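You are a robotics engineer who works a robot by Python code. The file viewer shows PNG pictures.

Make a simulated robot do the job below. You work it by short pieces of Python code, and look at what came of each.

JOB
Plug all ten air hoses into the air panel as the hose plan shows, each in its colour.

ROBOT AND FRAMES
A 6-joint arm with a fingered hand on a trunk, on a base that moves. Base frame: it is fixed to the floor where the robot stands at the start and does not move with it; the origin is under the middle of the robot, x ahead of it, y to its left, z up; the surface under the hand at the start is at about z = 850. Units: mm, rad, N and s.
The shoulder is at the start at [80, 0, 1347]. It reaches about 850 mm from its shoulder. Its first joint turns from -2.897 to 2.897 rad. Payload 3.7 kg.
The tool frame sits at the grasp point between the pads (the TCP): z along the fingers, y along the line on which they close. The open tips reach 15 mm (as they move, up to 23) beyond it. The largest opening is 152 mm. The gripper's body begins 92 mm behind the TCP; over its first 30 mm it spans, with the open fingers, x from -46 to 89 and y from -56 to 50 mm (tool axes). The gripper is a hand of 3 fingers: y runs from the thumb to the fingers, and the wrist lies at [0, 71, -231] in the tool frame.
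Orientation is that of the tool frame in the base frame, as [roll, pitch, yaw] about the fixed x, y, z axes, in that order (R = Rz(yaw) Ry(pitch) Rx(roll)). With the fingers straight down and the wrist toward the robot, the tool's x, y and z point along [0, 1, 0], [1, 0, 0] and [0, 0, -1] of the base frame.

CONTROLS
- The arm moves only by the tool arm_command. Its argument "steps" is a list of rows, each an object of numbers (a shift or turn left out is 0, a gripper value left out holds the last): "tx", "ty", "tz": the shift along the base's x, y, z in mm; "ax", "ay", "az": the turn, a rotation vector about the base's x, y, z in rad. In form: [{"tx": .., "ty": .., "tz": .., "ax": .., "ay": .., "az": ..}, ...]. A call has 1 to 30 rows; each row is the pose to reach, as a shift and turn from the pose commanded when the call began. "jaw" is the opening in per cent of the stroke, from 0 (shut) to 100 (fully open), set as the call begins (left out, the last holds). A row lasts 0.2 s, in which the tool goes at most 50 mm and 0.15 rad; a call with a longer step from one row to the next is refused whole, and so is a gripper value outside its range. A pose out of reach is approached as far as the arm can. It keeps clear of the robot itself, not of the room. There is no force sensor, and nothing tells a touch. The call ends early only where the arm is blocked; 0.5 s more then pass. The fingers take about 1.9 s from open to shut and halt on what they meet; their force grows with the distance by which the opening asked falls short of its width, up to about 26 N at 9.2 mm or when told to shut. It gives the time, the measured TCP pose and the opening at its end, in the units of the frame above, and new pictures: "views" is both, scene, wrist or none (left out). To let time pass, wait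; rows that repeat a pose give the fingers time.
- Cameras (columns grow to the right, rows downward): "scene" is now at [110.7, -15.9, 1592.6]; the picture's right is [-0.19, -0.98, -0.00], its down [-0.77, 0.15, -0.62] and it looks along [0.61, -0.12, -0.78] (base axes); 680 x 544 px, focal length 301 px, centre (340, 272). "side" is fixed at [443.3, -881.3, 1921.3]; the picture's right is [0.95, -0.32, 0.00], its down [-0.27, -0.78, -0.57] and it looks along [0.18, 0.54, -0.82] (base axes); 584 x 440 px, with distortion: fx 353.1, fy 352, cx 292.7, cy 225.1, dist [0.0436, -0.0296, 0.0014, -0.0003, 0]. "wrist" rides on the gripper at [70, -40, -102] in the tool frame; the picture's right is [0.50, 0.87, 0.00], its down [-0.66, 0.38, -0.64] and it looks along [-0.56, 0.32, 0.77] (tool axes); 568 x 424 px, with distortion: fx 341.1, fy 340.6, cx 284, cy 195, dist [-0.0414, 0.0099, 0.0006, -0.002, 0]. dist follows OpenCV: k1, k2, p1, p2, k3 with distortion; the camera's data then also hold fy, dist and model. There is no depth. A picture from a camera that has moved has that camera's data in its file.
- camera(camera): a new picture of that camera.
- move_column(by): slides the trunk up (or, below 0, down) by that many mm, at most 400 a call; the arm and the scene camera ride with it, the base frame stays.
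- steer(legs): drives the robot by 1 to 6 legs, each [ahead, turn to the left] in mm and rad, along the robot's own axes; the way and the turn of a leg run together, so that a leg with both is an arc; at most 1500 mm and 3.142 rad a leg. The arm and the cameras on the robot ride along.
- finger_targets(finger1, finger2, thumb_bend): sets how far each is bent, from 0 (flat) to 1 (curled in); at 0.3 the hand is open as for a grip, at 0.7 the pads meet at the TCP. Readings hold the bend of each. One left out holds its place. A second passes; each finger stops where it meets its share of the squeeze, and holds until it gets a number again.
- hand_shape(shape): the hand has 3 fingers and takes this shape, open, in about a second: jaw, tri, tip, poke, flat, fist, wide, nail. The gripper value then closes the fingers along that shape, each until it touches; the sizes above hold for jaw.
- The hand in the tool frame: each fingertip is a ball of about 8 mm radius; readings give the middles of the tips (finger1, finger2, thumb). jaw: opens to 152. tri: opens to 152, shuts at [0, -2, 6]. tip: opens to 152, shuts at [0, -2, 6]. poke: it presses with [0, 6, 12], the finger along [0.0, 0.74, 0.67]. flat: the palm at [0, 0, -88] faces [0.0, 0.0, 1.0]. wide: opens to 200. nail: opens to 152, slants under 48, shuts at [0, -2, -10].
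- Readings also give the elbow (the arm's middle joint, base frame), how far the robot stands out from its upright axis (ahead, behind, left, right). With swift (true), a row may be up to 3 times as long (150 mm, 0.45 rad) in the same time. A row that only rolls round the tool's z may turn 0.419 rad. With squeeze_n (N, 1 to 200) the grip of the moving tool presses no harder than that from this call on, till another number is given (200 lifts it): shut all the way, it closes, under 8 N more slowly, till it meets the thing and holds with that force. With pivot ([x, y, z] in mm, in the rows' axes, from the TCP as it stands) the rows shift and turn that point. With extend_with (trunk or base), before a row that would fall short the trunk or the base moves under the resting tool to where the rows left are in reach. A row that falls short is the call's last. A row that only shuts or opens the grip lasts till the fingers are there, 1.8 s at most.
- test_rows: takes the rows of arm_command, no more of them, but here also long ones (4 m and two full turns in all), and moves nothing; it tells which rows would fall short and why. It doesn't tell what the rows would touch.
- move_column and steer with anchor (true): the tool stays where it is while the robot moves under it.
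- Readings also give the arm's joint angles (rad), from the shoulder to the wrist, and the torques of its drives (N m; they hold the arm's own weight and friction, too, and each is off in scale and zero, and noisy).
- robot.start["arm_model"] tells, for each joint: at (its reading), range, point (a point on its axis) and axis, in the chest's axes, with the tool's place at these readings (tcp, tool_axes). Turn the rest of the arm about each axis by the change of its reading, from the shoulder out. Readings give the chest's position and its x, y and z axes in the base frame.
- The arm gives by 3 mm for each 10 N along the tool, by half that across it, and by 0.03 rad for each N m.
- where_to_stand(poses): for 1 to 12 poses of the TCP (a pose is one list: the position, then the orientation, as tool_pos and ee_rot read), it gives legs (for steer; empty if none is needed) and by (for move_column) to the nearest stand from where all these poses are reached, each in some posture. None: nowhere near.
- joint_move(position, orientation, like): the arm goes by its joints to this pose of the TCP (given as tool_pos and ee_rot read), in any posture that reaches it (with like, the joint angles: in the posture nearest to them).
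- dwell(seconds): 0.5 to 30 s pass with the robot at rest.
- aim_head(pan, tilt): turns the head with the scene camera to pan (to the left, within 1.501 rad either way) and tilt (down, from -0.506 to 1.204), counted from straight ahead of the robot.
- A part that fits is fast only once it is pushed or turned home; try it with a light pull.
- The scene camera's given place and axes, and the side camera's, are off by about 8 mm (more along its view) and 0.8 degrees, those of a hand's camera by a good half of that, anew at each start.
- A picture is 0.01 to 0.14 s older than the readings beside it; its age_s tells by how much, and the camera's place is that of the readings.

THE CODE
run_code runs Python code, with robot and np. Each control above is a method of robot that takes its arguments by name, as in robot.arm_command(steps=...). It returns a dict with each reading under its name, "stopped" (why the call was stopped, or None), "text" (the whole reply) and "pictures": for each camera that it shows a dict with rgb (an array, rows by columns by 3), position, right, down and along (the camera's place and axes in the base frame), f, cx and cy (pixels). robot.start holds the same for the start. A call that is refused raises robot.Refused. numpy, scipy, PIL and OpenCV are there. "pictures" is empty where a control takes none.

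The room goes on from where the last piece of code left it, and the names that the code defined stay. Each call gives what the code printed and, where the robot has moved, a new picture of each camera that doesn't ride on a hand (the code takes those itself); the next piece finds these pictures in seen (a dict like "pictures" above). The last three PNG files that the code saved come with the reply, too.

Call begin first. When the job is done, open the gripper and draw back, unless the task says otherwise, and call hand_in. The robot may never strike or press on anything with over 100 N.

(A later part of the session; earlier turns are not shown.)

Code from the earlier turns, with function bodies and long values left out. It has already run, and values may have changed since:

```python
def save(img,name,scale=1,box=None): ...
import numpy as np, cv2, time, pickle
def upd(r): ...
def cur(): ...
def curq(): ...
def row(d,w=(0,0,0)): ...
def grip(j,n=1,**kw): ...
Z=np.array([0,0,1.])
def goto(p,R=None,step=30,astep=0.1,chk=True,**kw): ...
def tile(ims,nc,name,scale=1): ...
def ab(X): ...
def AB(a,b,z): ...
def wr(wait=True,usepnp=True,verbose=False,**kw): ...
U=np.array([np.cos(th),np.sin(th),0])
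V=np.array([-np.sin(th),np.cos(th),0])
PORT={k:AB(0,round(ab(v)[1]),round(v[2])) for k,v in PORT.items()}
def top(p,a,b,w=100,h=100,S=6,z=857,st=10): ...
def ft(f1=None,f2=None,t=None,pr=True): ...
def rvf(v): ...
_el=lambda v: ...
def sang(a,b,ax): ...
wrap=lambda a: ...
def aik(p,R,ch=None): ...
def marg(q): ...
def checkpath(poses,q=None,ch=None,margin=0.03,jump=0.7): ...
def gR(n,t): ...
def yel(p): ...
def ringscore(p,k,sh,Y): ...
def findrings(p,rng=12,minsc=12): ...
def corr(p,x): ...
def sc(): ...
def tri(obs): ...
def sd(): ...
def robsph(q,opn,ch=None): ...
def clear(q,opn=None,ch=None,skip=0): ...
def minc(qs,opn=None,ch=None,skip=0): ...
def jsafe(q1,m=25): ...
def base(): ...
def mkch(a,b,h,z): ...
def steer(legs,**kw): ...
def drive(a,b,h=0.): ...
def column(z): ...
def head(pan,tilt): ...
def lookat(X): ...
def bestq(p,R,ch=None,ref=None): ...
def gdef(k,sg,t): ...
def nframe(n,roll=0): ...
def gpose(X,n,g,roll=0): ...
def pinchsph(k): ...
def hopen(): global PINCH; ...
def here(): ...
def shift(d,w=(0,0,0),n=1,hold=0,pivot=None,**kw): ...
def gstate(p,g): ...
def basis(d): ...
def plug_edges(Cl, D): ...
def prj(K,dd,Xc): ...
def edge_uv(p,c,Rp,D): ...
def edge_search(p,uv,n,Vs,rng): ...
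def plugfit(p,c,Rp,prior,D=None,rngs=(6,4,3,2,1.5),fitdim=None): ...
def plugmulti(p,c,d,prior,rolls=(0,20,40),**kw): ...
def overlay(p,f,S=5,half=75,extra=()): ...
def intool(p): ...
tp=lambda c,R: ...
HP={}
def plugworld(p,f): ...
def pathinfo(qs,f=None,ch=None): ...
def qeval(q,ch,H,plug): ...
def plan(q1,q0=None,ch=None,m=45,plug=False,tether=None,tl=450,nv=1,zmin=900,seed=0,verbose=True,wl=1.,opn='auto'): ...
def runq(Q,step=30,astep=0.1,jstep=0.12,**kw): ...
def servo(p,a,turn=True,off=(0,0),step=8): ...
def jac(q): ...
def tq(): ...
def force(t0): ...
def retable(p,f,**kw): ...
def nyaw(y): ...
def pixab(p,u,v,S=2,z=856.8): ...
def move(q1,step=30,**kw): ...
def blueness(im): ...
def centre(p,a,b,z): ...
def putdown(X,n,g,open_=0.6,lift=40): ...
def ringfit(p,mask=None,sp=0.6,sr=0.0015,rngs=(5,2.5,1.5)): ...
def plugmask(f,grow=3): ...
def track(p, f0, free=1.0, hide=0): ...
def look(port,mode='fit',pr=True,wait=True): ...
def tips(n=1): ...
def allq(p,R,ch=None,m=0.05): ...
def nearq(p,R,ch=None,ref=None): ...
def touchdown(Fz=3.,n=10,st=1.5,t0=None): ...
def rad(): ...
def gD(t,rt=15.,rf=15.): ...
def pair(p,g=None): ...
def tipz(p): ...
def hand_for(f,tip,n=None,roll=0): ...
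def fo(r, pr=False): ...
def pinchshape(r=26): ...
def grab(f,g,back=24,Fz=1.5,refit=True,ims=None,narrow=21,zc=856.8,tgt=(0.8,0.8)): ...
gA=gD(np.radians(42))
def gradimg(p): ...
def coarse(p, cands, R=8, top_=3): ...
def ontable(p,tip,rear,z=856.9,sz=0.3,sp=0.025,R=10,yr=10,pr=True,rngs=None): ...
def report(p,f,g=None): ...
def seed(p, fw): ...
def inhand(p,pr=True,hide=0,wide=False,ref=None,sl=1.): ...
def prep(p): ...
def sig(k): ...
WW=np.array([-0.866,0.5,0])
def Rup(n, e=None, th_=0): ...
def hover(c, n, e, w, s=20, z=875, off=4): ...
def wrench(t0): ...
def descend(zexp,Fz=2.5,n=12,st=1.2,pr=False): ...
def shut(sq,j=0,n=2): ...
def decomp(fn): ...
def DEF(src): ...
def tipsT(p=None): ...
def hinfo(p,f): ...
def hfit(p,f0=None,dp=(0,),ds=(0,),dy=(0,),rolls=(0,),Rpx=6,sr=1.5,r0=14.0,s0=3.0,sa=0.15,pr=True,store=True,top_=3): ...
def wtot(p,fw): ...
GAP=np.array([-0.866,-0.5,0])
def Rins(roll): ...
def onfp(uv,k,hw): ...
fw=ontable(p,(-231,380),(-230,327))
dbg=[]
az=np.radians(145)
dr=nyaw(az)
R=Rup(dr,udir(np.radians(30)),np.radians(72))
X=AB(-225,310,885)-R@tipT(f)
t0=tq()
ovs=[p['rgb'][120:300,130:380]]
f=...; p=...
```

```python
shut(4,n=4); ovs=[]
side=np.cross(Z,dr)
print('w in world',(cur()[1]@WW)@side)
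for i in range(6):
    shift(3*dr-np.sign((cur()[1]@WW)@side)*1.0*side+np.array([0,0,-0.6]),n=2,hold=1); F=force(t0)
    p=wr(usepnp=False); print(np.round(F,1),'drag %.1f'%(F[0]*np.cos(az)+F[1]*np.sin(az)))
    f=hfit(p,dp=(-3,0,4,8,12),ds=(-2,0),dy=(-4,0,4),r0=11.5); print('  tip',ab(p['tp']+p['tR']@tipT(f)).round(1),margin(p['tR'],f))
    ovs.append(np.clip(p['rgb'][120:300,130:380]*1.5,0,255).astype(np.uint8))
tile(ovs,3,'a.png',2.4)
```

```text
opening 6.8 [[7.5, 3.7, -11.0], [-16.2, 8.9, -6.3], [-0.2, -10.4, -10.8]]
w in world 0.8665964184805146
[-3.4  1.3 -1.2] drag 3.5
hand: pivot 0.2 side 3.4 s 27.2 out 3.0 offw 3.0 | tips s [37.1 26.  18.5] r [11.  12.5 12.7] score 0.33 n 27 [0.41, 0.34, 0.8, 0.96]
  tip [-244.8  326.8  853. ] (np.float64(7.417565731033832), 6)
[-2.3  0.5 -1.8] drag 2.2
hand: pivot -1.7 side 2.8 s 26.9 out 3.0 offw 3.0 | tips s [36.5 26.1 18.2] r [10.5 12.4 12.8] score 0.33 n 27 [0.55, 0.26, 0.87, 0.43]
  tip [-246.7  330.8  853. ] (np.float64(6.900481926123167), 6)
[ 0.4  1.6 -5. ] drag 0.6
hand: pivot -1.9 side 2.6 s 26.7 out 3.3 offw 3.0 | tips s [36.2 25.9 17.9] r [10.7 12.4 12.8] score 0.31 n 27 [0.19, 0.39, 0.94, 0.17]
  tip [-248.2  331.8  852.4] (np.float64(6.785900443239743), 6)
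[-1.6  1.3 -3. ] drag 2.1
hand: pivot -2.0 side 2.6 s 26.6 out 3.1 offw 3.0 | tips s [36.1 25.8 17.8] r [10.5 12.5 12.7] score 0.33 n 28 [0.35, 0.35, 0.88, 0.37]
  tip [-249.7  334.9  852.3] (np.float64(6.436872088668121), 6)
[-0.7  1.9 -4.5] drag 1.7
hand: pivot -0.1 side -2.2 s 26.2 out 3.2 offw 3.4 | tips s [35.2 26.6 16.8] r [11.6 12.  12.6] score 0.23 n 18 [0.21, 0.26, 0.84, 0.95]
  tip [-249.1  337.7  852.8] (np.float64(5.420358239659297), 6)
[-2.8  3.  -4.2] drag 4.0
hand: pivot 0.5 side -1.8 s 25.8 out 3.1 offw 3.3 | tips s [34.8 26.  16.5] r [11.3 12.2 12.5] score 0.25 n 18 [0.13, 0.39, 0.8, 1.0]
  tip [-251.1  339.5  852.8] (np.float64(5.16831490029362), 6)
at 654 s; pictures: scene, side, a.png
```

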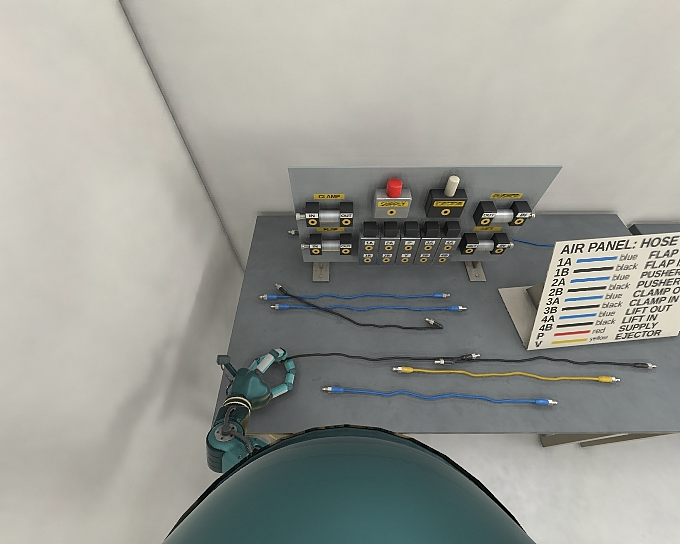

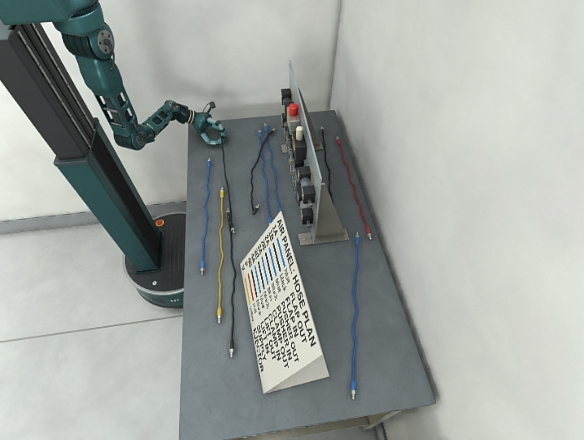

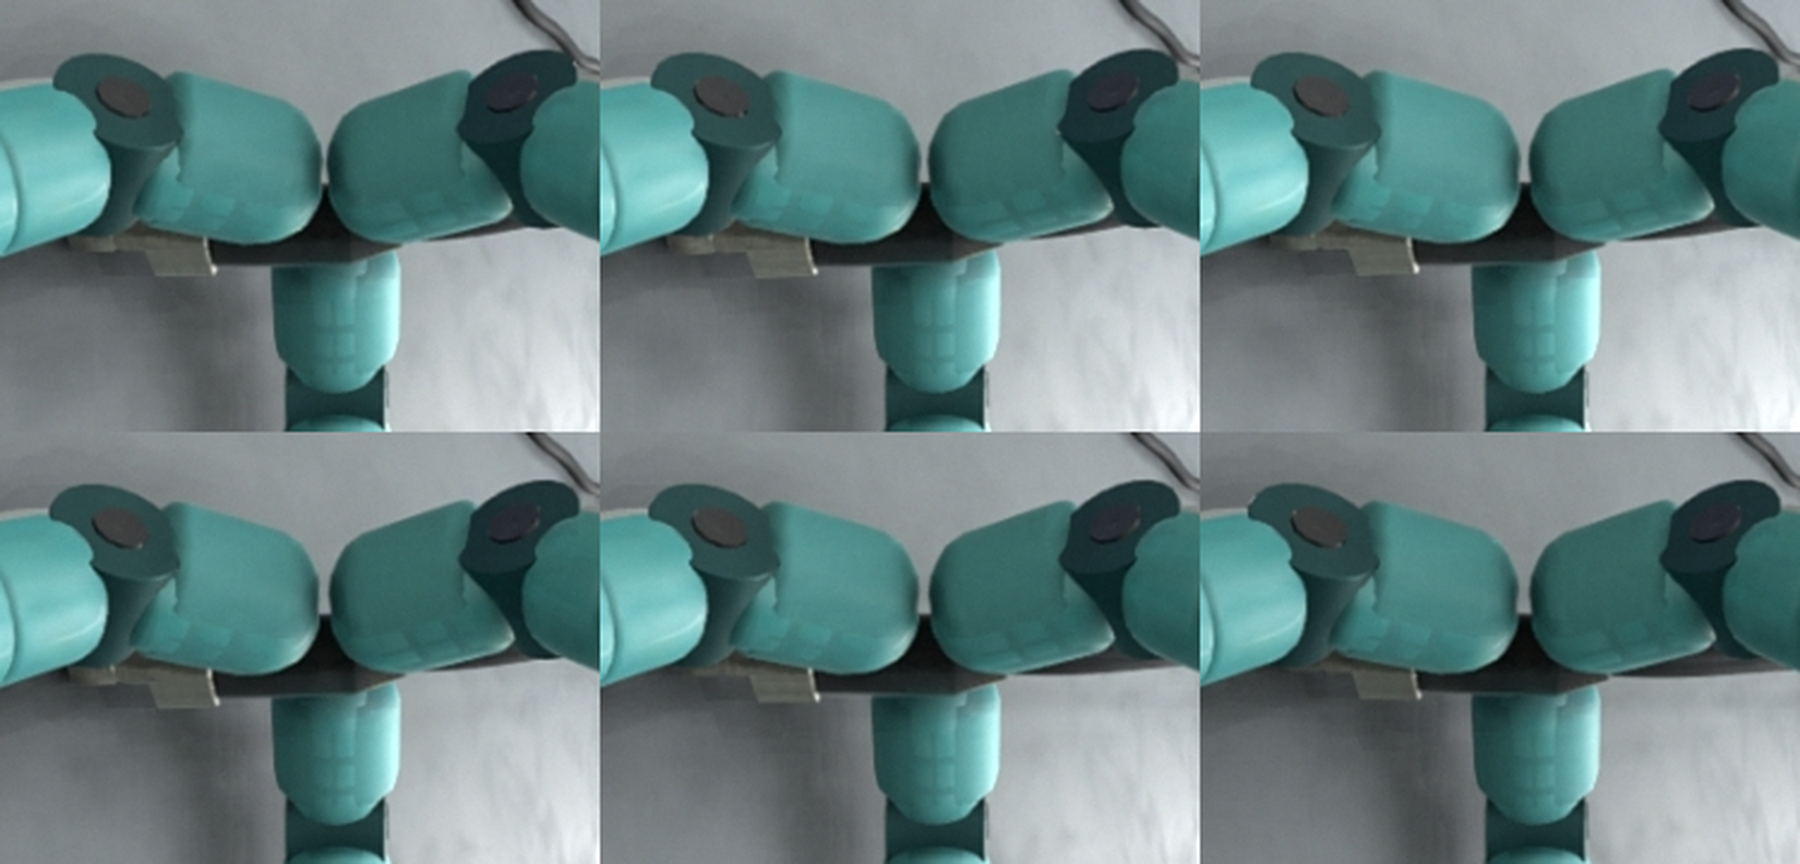

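```python
shut(18,n=3); shift((0,0,20),n=3)
laydown(AB(-235,300,0),nyaw(np.radians(65)),lift=70)
upd(robot.arm_command(steps=[row((0,0,0),(0,0,0))],squeeze_n=200))
p=wr(); save(top(p,-235,300,200,160,5),'a.png',1)
decomp(grab); print('==='); decomp(pinchshape); print('==='); decomp(gD); print({k:np.round(v,2) if k not in('pair',) else v for k,v in gA.items()})
```

```text
opening 6.6 [[6.5, 4.3, -11.1], [-16.5, 8.9, -7.7], [0.4, -10.1, -12.5]]
opening 6.5 [[6.5, 3.6, -10.8], [-17.0, 10.1, -6.2], [0.1, -9.2, -11.8]]
nyaw f 'yaw' [] c1 =>('n', 'f') 'c' [] n back * - =>('X', 'zc') X 2 []= goto gpose X Z 17 * + n g c3 20 0.08 ('step', 'astep') c1 wr c0 =>p
refit ?
retable p f zc ('z',) c3 =>('f2', 'ims') None ? ims .append f2 'ov' [] c1
f2 'score' [] 0.5 bool(<) ? np .linalg .norm f2 'c' [] f 'c' [] - c1 12 bool(>) ? print 'bad refit' c1 tile f2 'ov' [] L1 1 'a.png' c3 Halt c0
f2 =>f
nyaw f 'yaw' [] c1 =>('n', 'f') 'c' [] n back * - =>('X', 'zc') X 2 []= gpose X Z 7 * + n g c3 =>('p1', 'R1')
shift p1 p 'tp' [] - logR R1 p 'tR' [] .T @ c1 3 ('n',) c3 fo narrow c1 upd robot .dwell 0.5 ('seconds',) c1 c1 tq c0 =>t0
touchdown Fz t0 1.2 ('t0', 'st') c3 =>F wr False c1 =>p tipz p c1 =>z0 ims None ? ims .append cv2 .resize p 'rgb' [] 40 240 170 370 L2 [] None 3 3 cv2 .INTER_CUBIC ('fx', 'fy', 'interpolation') c5 c1
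shift L0 (0, 0, 1.5) 1 ('hold',) c2
ft tgt 0 [] tgt 1 [] False ('f1', 't', 'pr') c3 wr c0 =>p pair p g c2 =>T =>m =>ex =>wd
print 'tips z at touch' z0 .round 1 c1 'F' F .round 1 c1 'closed' tipz p c1 .round 1 c1 rad c0 'F' force t0 c1 .round 1 c1 c9
wd 19 bool(<) ? print 'nothing held' c1 Halt c0
p ret
===
np .array ST 'r' [] 'fingertips' [] c1 =>T
ST 'r' [] 'shape' [] 'fingers' bool(==) ? T 1 [] FD 1 [] @ -15 bool(<) ?
ST 'r' [] 'shape' [] 'jaw' bool(!=) ? upd robot .hand_shape 'jaw' ('shape',) c1 c1
grip 25 c1 ft 1.0 False ('f2', 'pr') c2 upd robot .dwell 1.0 ('seconds',) c1 c1
fo r c1 upd robot .dwell 0.5 ('seconds',) c1 c1 hopen c0 ret
===
FD 2 [] rt * 0.4 EZ * + =>T FD 0 [] rf * 5.6 EZ * + =>('F', 'F') T - np .linalg .norm F T - c1 / =>ex
FD 1 [] neg =>('e', 'e') ex e ex @ * - =>('e', 'e') np .linalg .norm e c1 /= =>e np .cross e ex c2 =>('z', 'z') np .sign z 2 [] c1 *= =>z
e np .cos t c1 * z np .sin t c1 * + =>('d', 'e') np .sin t c1 * z np .cos t c1 * - =>up
dict 1 -1 t T F + 2 / d up np .array d np .cross up d c2 up L3 c1 .T (0, 2) ('k', 'sg', 't', 'G', 'd', 'up', 'F', 'pair') c8 ret
{'k': np.int64(1), 'sg': np.int64(-1), 't': np.float64(0.73), 'G': array([ 6.5 , -3.75,  3.  ]), 'd': array([ 0.58, -0.49,  0.66]), 'up': array([ 0.65, -0.21, -0.73]), 'F': array([[ 0.58, -0.49,  0.65],
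       [-0.49, -0.85, -0.21],
       [ 0.66, -0.2 , -0.73]]), 'pair': (0, 2)}
at 666 s; pictures: scene, side, a.png
```

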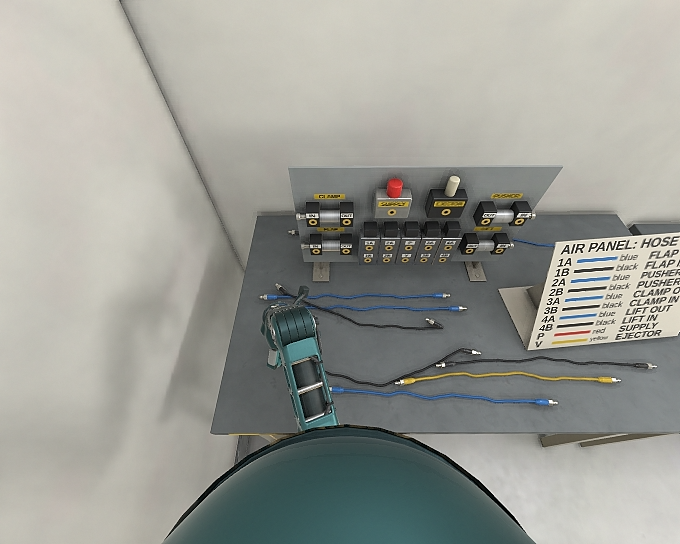

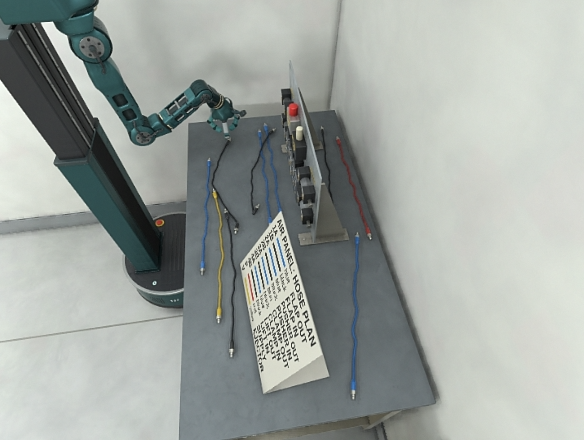

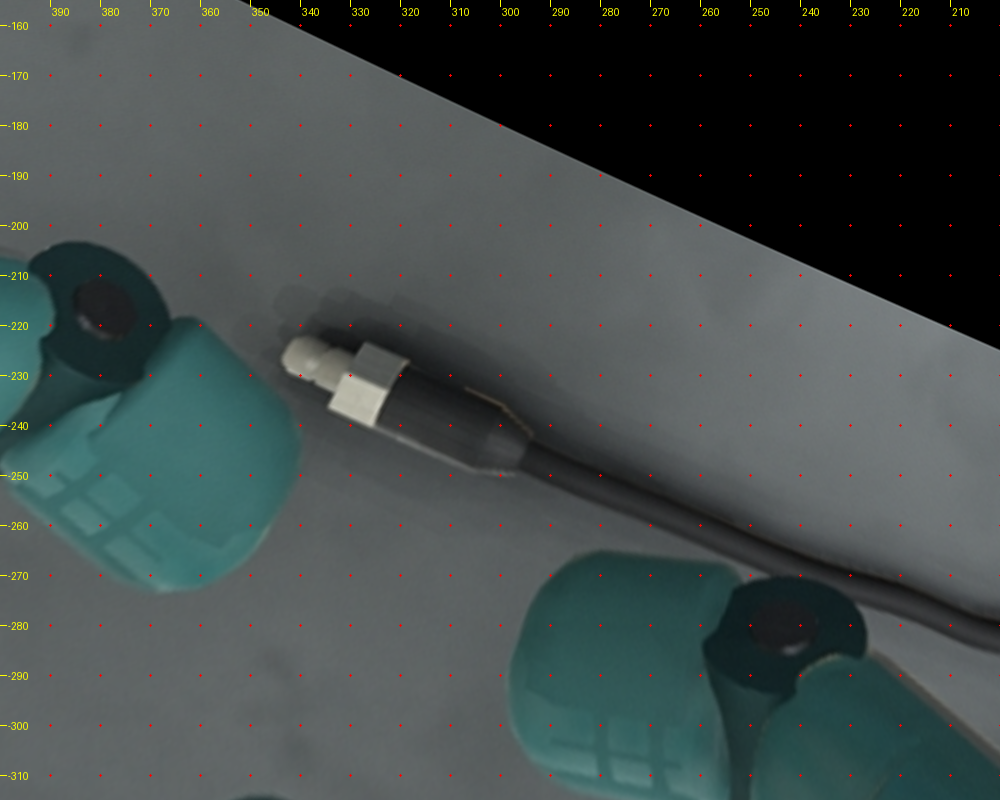

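```python
fw=ontable(p,(-225,343),(-245,295))
shift((0,0,25),n=2)
pinchshape(26)
n=nyaw(fw['yaw'])
P,R=gpose(fw['c']-21*n+40*Z,n,gA); q=nearq(P,R); print(q,curq())
goto(P,R,step=20,astep=0.08)
p=wr(); fw=retable(p,fw); save(p['rgb'],'b.png',1.5)
DEF('''
def dpick(fw,back=21,zc=856.8,up=1.2):
    n=nyaw(fw['yaw']); X=fw['c']-back*n; X[2]=zc
    goto(*gpose(X+17*Z,n,gA),step=15,astep=0.08)
    goto(*gpose(X+8*Z,n,gA),step=5); fo(21); upd(robot.dwell(seconds=0.5)); t0=tq()
    F=touchdown(Fz=2.0,t0=t0,st=1.0); p=wr(usepnp=False); z0=tipz(p)
    shift((0,0,up),hold=1)
    ft(f1=0.8,t=0.8,pr=False); p=wr(usepnp=False)
    print('touch',z0.round(1),F.round(1),'closed',tipz(p).round(1),rad(),force(t0).round(1))
    return p
''')
p=dpick(fw)
f2=retable(p,fw); seed(p,f2)
save(f2['ov'],'a.png',1)
```

```text
table plug c [-230.5  330.   856.8] yaw 66.9 pitch -0.8 score 0.78 n 70 [0.92, 0.95, 0.61, 0.6]
[ 0.196 -0.116  1.768  1.139 -1.828  0.736] [-0.304  0.01   2.149  0.197 -1.487  2.883]
table plug c [-229.4  329.2  856.7] yaw 65.4 pitch -1.0 score 0.80 n 70 [0.95, 0.83, 0.66, 0.0]
touch [861.4 861.4] [ 0.8  1.5 -3.4] closed [862.5 859.7] [[19.0, 6.7], [-21.9, -46.7], [7.0, 0.0]] [ 2.1 -2.3 -8.2]
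table plug c [-226.3  328.9  856.9] yaw 65.9 pitch 1.3 score 0.85 n 49 [0.9, 0.88, 0.95, 0.08]
inhand ahead 23.1 pitch 0.9 yaw 0.8 (line 14.2) offx 0.5 offup -4.6 gap 24.0 score 0.85 [0.9, 0.88, 0.95, 0.08]
at 692 s; pictures: scene, side, b.png, a.png
```

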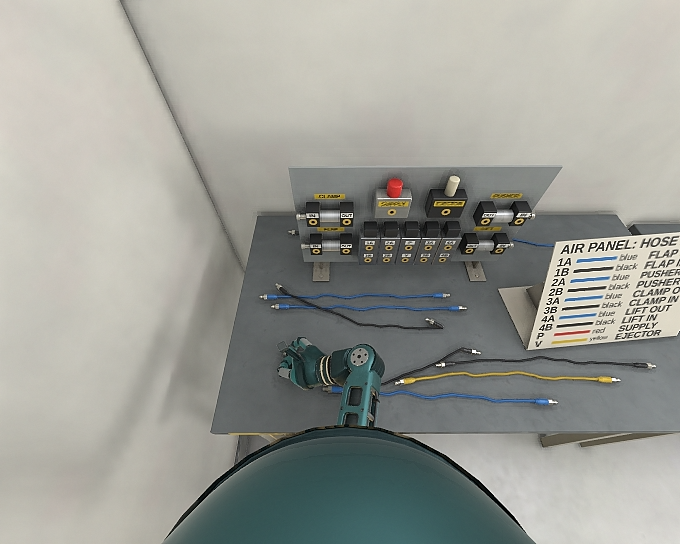

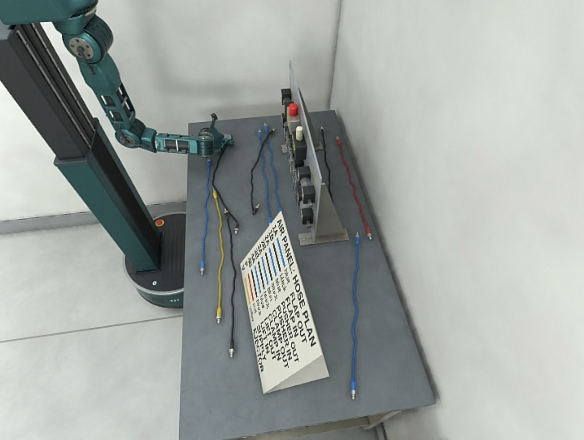

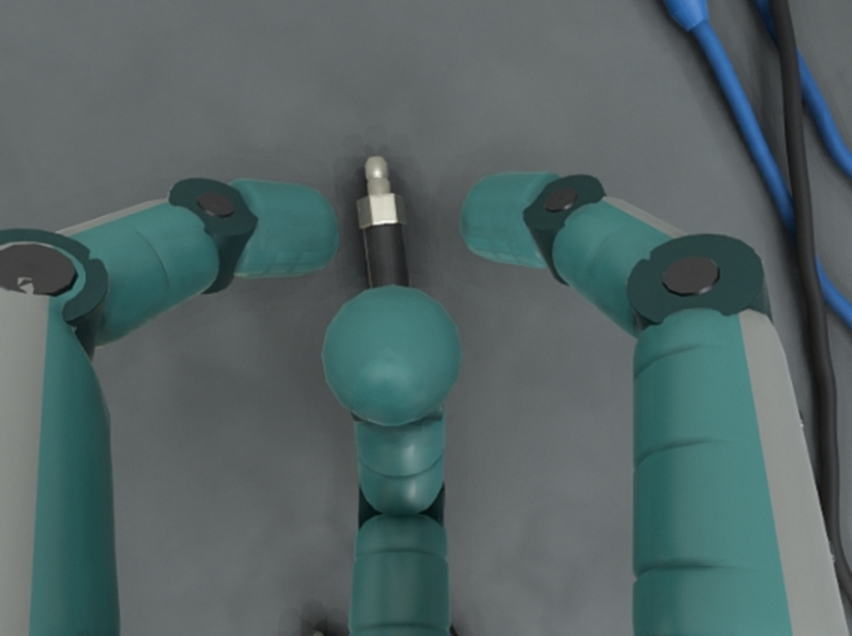

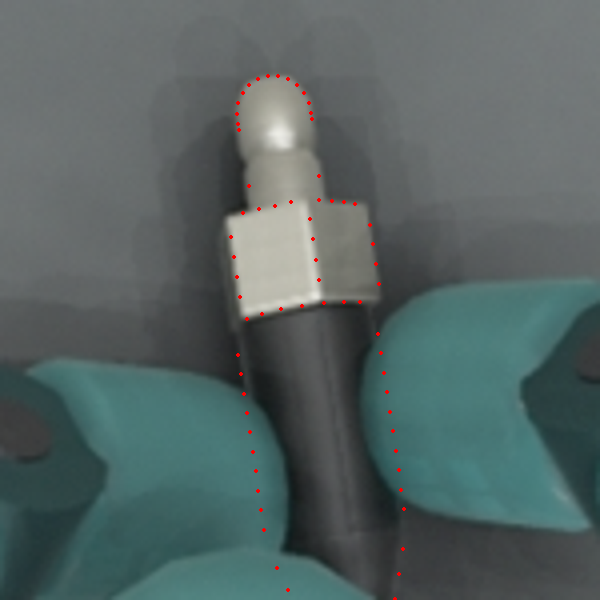

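```python
shift((0,0,10),n=2)
p=wr(usepnp=False); f=inhand(p)
save(top(wr(),-130,230,260,200,4,z=853),'a.png',1)
s_=sc(); save(top(s_,-130,150,500,300,2.5,z=853,st=20),'b.png',1)
```

```text
inhand ahead 23.4 pitch 1.5 yaw 1.1 (line 11.7) offx 0.3 offup -4.9 gap 24.3 score 0.85 [0.9, 0.86, 0.76, 0.86]
at 694 s; pictures: scene, side, a.png, b.png
```

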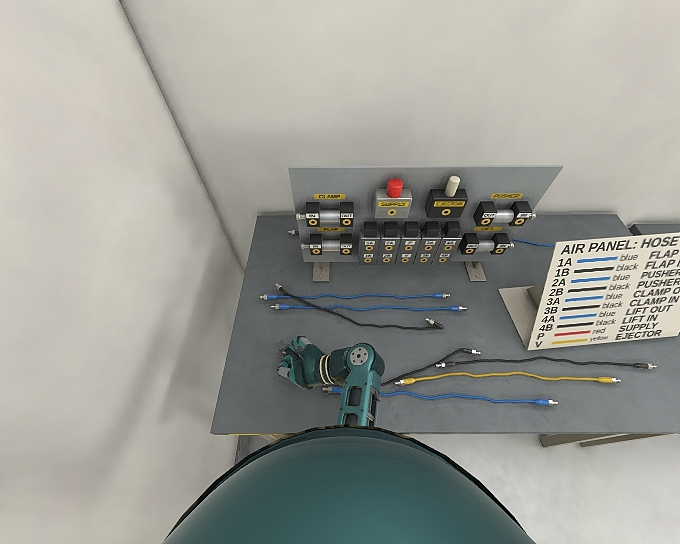

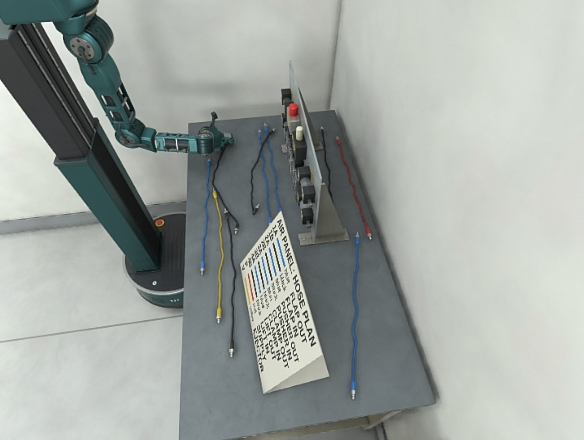

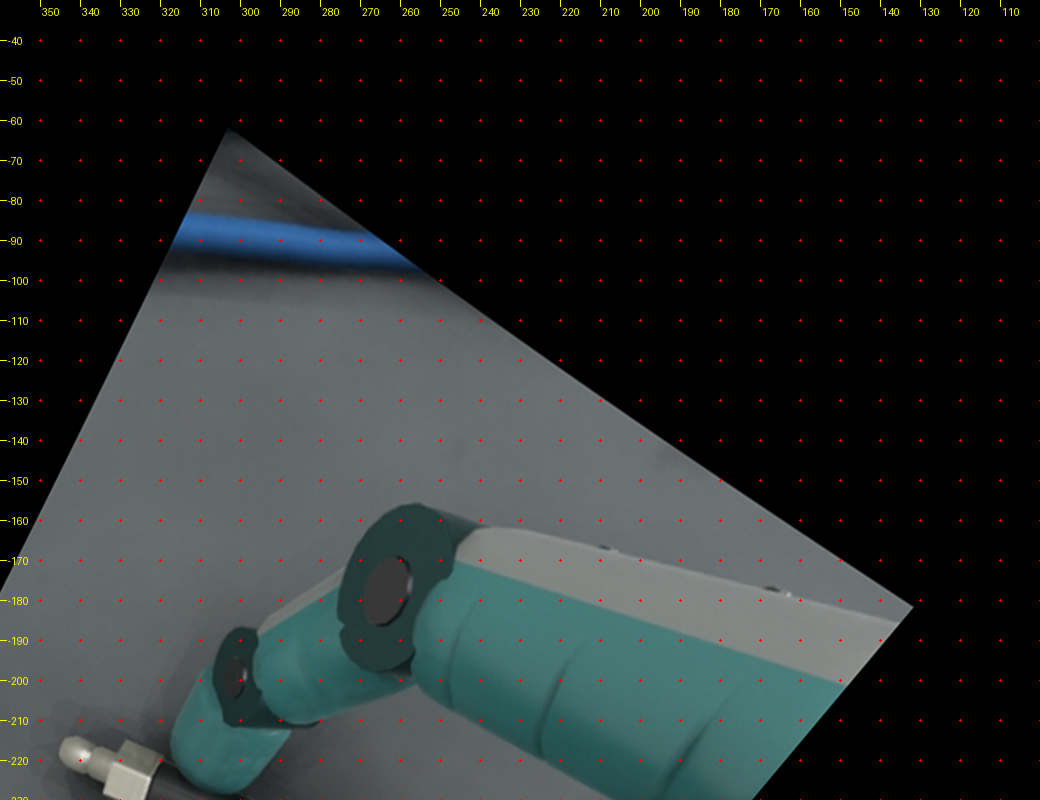

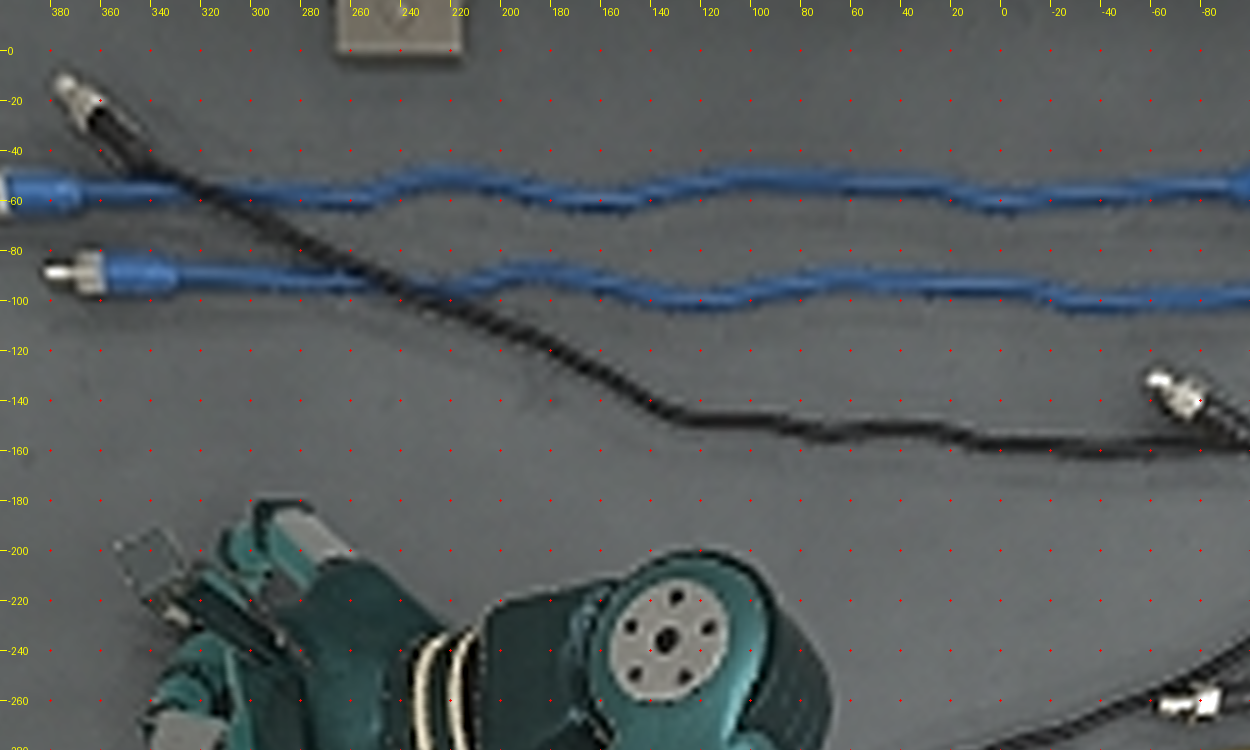

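```python
f=HP['f']; n=nyaw(np.radians(48))
Xg=AB(-133,158,875)
P,R=hand_for(f,Xg+(23+14.1)*n,n)
goto(P,R,step=20,astep=0.08)
p=wr(); f=inhand(p)
save(top(p,-125,165,130,110,7,z=853.3),'a.png',1); save(p['rgb'],'b.png',1.5)
```

```text
inhand ahead 23.5 pitch 2.0 yaw 0.2 (line 12.5) offx 0.2 offup -4.9 gap 24.3 score 0.86 [0.91, 0.86, 0.78, 0.92]
at 696 s; pictures: scene, side, a.png, b.png
```

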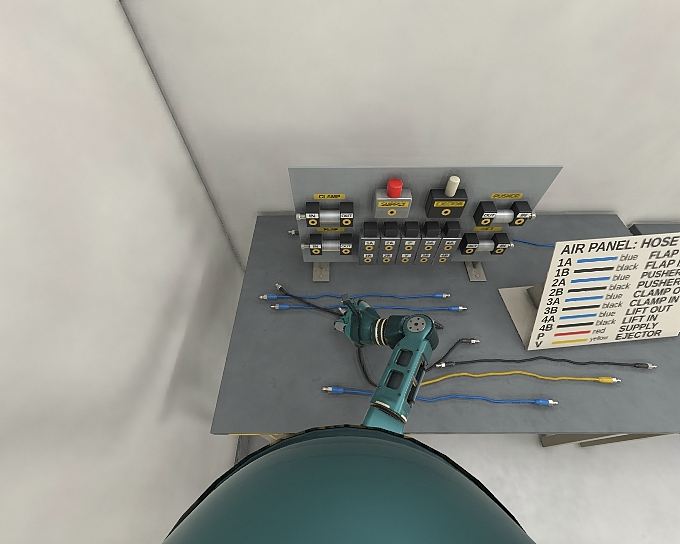

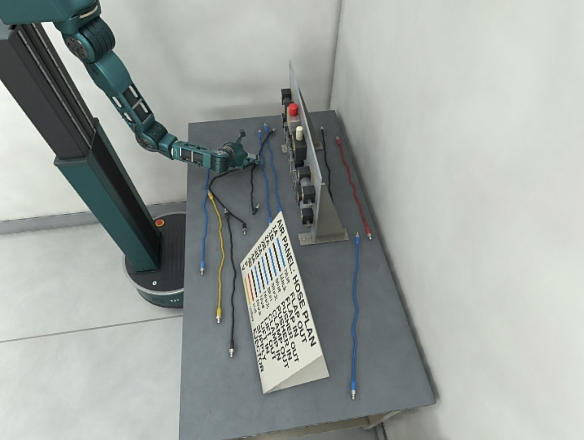

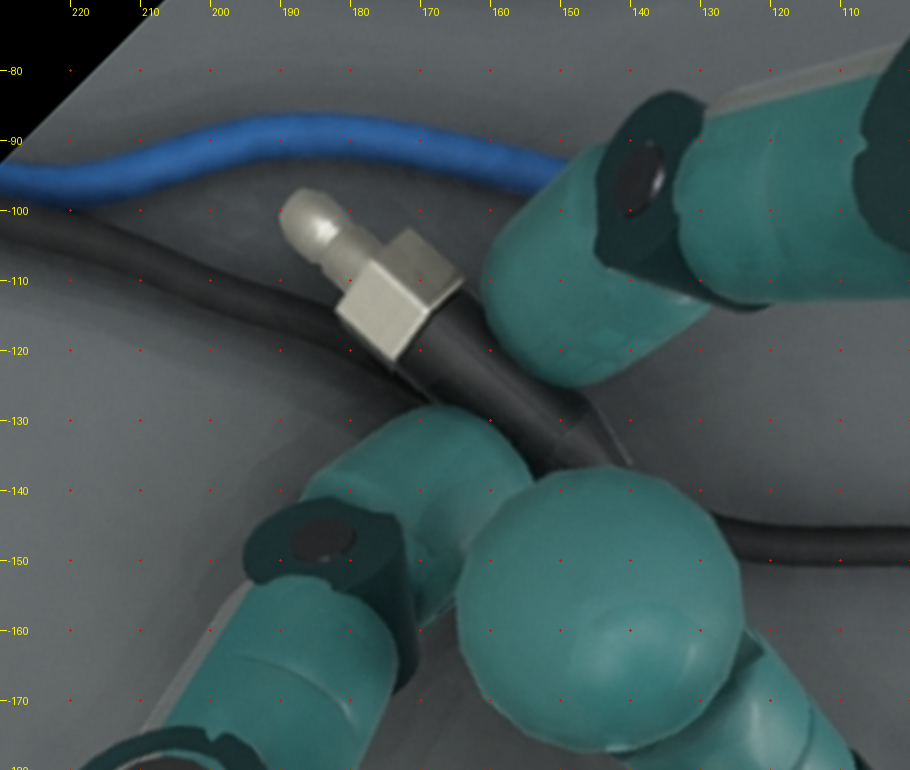

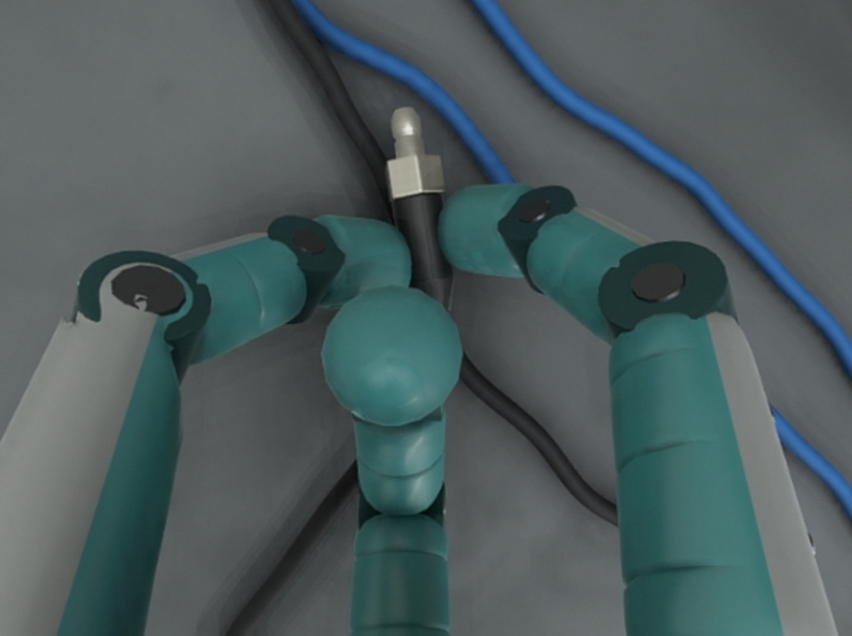

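```python
shift(2*U-9*Z,n=3,hold=1); upd(robot.dwell(seconds=0.5)); t0=tq(); ovs=[]
for i in range(8):
    shift((0,0,-1.3),hold=1); p=wr(usepnp=False); F=force(t0)
    print('tips z',tipz(p).round(1),F.round(1),rad()); f=inhand(p); print('   plug z %.1f'%(p['tp']+p['tR']@(f['c']-22*f['d']))[2])
    ovs.append(p['rgb'][50:230,190:360])
    if F[2]<-14 or tipz(p).min()<861: break
tile(ovs,4,'a.png',2.5)
```

```text
tips z [871.5 868.5] [ 0.2  0.  -0.2] [[19.3, 5.8], [-21.9, -46.7], [7.0, 0.0]]
inhand ahead 23.5 pitch 1.8 yaw 0.2 (line 12.6) offx 0.2 offup -4.9 gap 24.3 score 0.86 [0.92, 0.85, 0.77, 0.88]
   plug z 865.0
tips z [869.8 866.8] [-0.1  0.1 -0. ] [[19.3, 5.8], [-21.9, -46.7], [7.0, 0.0]]
inhand ahead 23.5 pitch 1.6 yaw 0.2 (line 12.6) offx 0.2 offup -5.0 gap 24.3 score 0.86 [0.92, 0.87, 0.76, 0.71]
   plug z 863.3
tips z [868.4 865.4] [ 0.   0.  -0.1] [[19.3, 5.8], [-21.9, -46.7], [7.0, 0.0]]
inhand ahead 23.5 pitch 1.6 yaw 0.2 (line 12.6) offx 0.2 offup -5.0 gap 24.3 score 0.86 [0.92, 0.87, 0.77, 0.79]
   plug z 861.9
tips z [867.4 864.4] [ 0.1  0.2 -0.2] [[19.3, 5.8], [-21.9, -46.7], [7.0, 0.0]]
inhand ahead 23.5 pitch 1.5 yaw 0.1 (line 12.6) offx 0.1 offup -4.9 gap 24.3 score 0.85 [0.91, 0.84, 0.78, 0.88]
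   plug z 860.9
tips z [866.7 863.7] [-0.2  0.4 -1.5] [[19.3, 5.8], [-21.9, -46.7], [7.0, 0.0]]
inhand ahead 23.5 pitch 1.4 yaw 0.2 (line 12.5) offx 0.2 offup -4.9 gap 24.3 score 0.85 [0.91, 0.85, 0.79, 0.82]
   plug z 860.3
tips z [865.4 862.4] [-0.1  0.3 -0.6] [[19.3, 5.8], [-21.9, -46.7], [7.0, 0.0]]
inhand ahead 23.5 pitch 1.0 yaw 0.7 (line 11.9) offx 0.4 offup -4.9 gap 24.3 score 0.87 [0.88, 0.88, 0.8, 0.86]
   plug z 858.9
tips z [864.9 861.8] [ 0.2  0.3 -2.6] [[19.3, 5.8], [-21.9, -46.7], [7.0, 0.0]]
inhand ahead 23.5 pitch 0.8 yaw 0.7 (line 11.9) offx 0.4 offup -5.0 gap 24.3 score 0.86 [0.91, 0.86, 0.78, 0.86]
   plug z 858.4
tips z [864.5 861.4] [ 0.3 -0.4 -5.8] [[19.3, 5.8], [-21.9, -46.7], [7.0, 0.0]]
inhand ahead 23.5 pitch 0.5 yaw 0.9 (line 11.7) offx 0.4 offup -5.0 gap 24.3 score 0.86 [0.92, 0.86, 0.79, 0.87]
   plug z 857.9
at 707 s; pictures: scene, side, a.png
```

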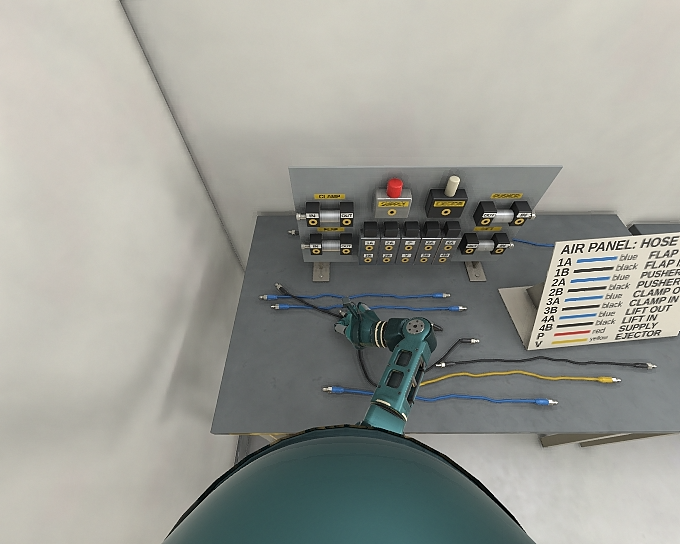

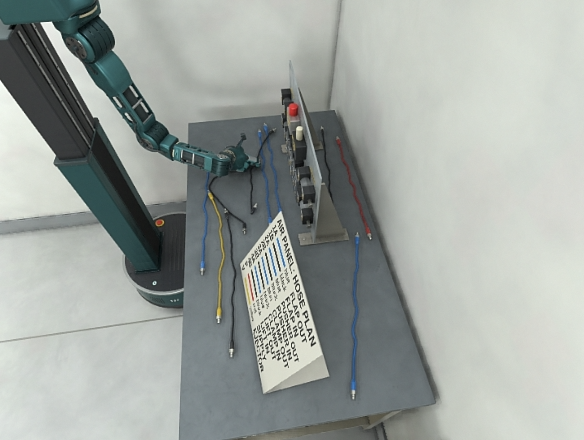

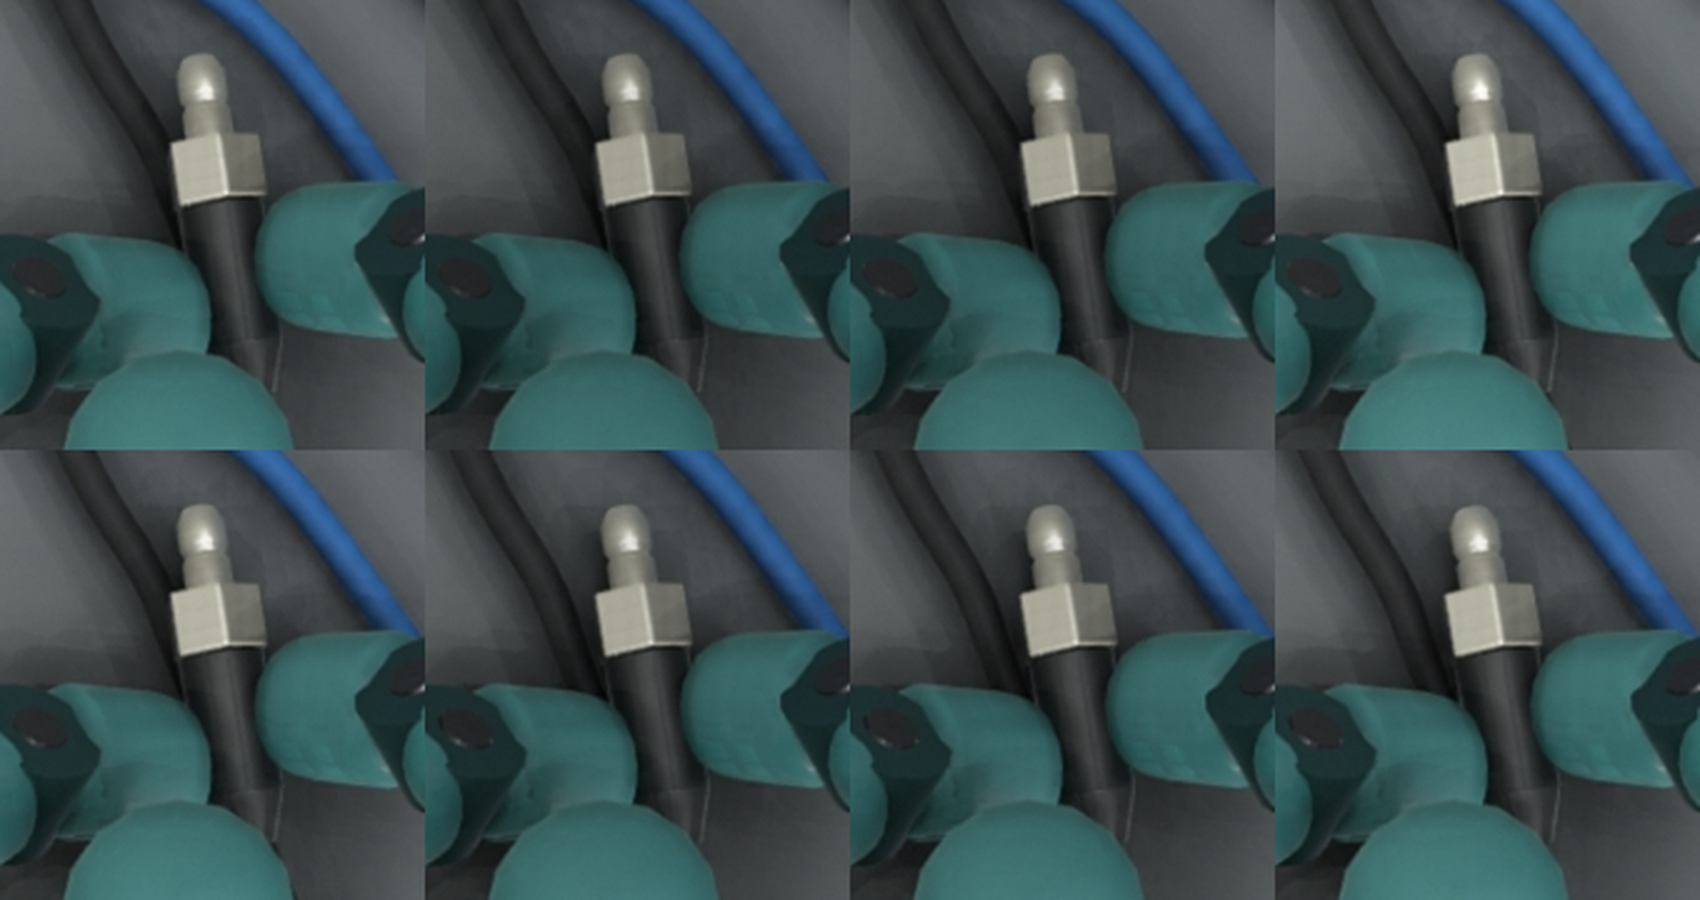

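```python
shift((0,0,25),n=3)
f=HP['f']
for Xt,yw in ((AB(-120,215,900),25),(AB(-90,240,940),5),(AB(-50,245,985),0),(PORT['FI']-22*U,0)):
    P,R=hand_for(HP['f'],Xt,nyaw(np.radians(yw)))
    goto(P,R,step=10,astep=0.05)
    p=wr(usepnp=False); f=inhand(p)
    if f['score']<0.4 or f['offup']<-6: print('grip?'); break
p=look('FI')
save(p['ov'],'a.png',1); save(p['rgb'],'b.png',1.5)
```

```text
inhand ahead 23.4 pitch 2.6 yaw 1.7 (line 11.2) offx 0.6 offup -4.9 gap 24.3 score 0.81 [0.75, 0.84, 0.78, 0.98]
inhand ahead 23.1 pitch 4.9 yaw 3.0 (line 10.2) offx 0.9 offup -5.1 gap 24.3 score 0.78 [0.94, 0.62, 0.79, 0.98]
inhand ahead 22.4 pitch 12.7 yaw 7.3 (line 8.6) offx 1.2 offup -5.2 gap 24.0 score 0.65 [0.68, 0.62, 0.66, 0.74]
inhand ahead 19.8 pitch 22.3 yaw 13.1 (line 3.2) offx 0.2 offup -4.8 gap 24.0 score 0.56 [0.78, 0.47, 0.35, 0.35]
inhand ahead 16.0 pitch 21.5 yaw 21.4 (line -9.5) offx 1.3 offup -4.7 gap 25.2 score 0.48 [0.75, 0.29, 0.32, 0.15]
  tip [-29.27   8.36   6.28] yaw 14.1 pitch 9.5 ring pts 21 dx [0.8 0.6 0.2] 0.0
at 721 s; pictures: scene, side, a.png, b.png
```

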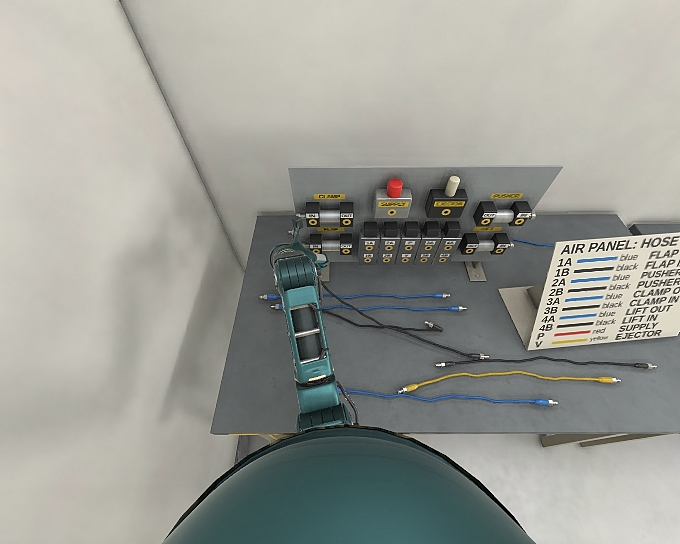

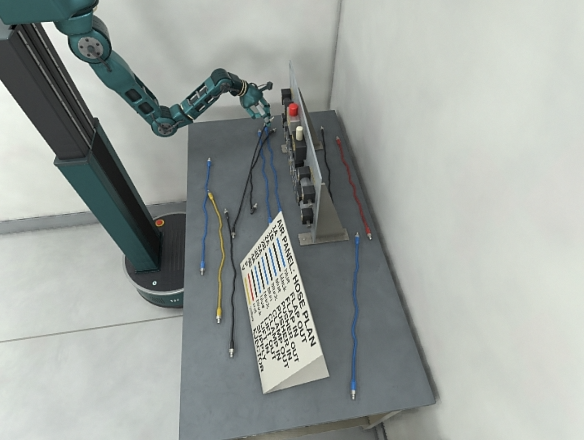

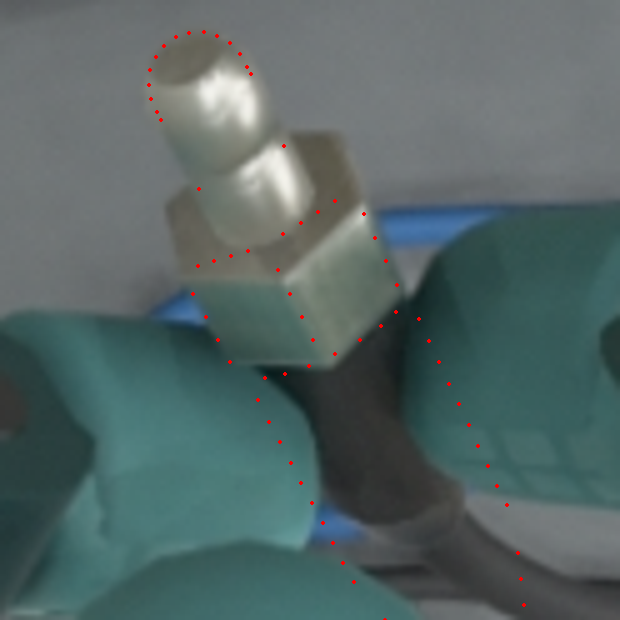

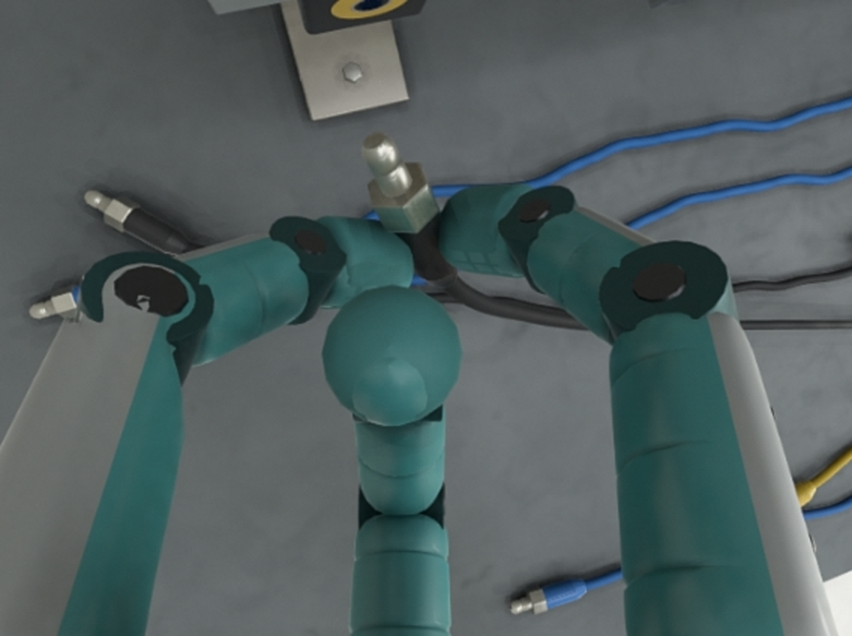

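```python
for Xg,yw in ((AB(-90,250,940),10),(AB(-170,290,890),35),(AB(-200,320,868),55),(AB(-203,324,862),55)):
    goto(*gpose(Xg,nyaw(np.radians(yw)),gA),step=10,astep=0.05)
    print(rad())
p=wr(usepnp=False); print(tipz(p))
fo(26); upd(robot.dwell(seconds=0.5)); shift((0,0,50),n=4)
p=wr(); save(p['rgb'],'b.png',1.5)
for ba,bb,zz in ((-636,180,1402),(-636,59,1402),(-636,0,1402),(-800,180,1402),(-850,180,1402)):
    ch=mkch(ba,bb,0,zz); print(ba,bb,zz)
    for b in (330,150):
        print('  b',b,'chuck',[[np.round(q,2).tolist() for q in allq(AB(-450,b,815),Rup(nyaw(np.radians(az)),GAP,np.radians(-10)),ch)] for az in (0,)],
          'lay',[[np.round(q,2).tolist() for q in allq(AB(-460,b,860),Rup(nyaw(np.radians(az)),GAP,np.radians(t)),ch)] for az,t in ((180,35),(210,40),(210,60))])
```

```text
[[18.5, 4.9], [-21.9, -46.7], [7.5, 0.4]]
[[18.5, 4.9], [-21.9, -46.7], [7.5, 0.4]]
[[19.1, 4.8], [-21.9, -46.7], [6.0, 0.5]]
[[13.6, 2.5], [-21.9, -46.7], [-3.0, -6.4]]
[869.196 869.988]
-636 180 1402
  b 330 chuck [[]] lay [[[-1.65, -0.63, 2.19, -0.27, -0.99, 2.59]], [[-1.03, -0.77, 2.19, 0.48, -0.93, 1.15]], []]
  b 150 chuck [[[-0.78, -0.74, 2.09, -0.79, -1.49, -1.13]]] lay [[], [], []]
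-636 59 1402
  b 330 chuck [[]] lay [[[-1.61, -0.26, 1.99, -0.22, -1.14, 2.5]], [[-1.43, -0.41, 2.06, 0.18, -1.01, 1.7]], [[-1.81, -0.47, 1.88, -0.54, -0.69, 2.3], [-1.81, -0.47, 1.88, 2.6, 0.69, -0.84]]]
  b 150 chuck [[]] lay [[[-1.81, -0.81, 2.24, -0.39, -0.91, 2.83]], [[0.81, -0.8, 2.2, 0.4, -1.92, -0.46]], []]
-636 0 1402
  b 330 chuck [[]] lay [[[-1.6, -0.09, 1.83, -0.21, -1.15, 2.48]], [[-1.47, -0.24, 1.93, 0.14, -1.05, 1.75]], [[-1.74, -0.3, 1.78, -0.44, -0.71, 2.15], [-1.74, -0.3, 1.78, 2.71, 0.71, -0.99]]]
  b 150 chuck [[]] lay [[[-1.65, -0.63, 2.19, -0.27, -0.99, 2.59]], [[-1.03, -0.77, 2.19, 0.48, -0.93, 1.15]], []]
-800 180 1402
  b 330 chuck [[[-0.82, -0.03, 1.64, -0.8, -1.7, -1.29]]] lay [[[-0.51, -0.35, 2.05, 0.43, -1.25, 1.33]], [[-0.19, -0.32, 2.0, 0.65, -1.6, 0.55]], [[-0.04, -0.46, 1.88, 0.86, -1.28, 0.04]]]
  b 150 chuck [[[-0.16, -0.29, 1.88, -0.72, -1.22, -1.76]]] lay [[[0.53, -0.35, 2.05, 0.63, -1.81, 0.45]], [], []]
-850 180 1402
  b 330 chuck [[[-0.71, 0.08, 1.52, -0.8, -1.61, -1.35]]] lay [[[-0.4, -0.22, 1.95, 0.47, -1.32, 1.24]], [[-0.15, -0.18, 1.88, 0.66, -1.65, 0.53]], [[-0.03, -0.32, 1.79, 0.85, -1.32, 0.07]]]
  b 150 chuck [[[-0.13, -0.15, 1.76, -0.71, -1.22, -1.8]]] lay [[[0.42, -0.21, 1.95, 0.63, -1.77, 0.56]], [], [[0.76, -0.12, 1.62, 0.75, -1.92, -0.45]]]
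at 735 s; pictures: scene, side, b.png
```

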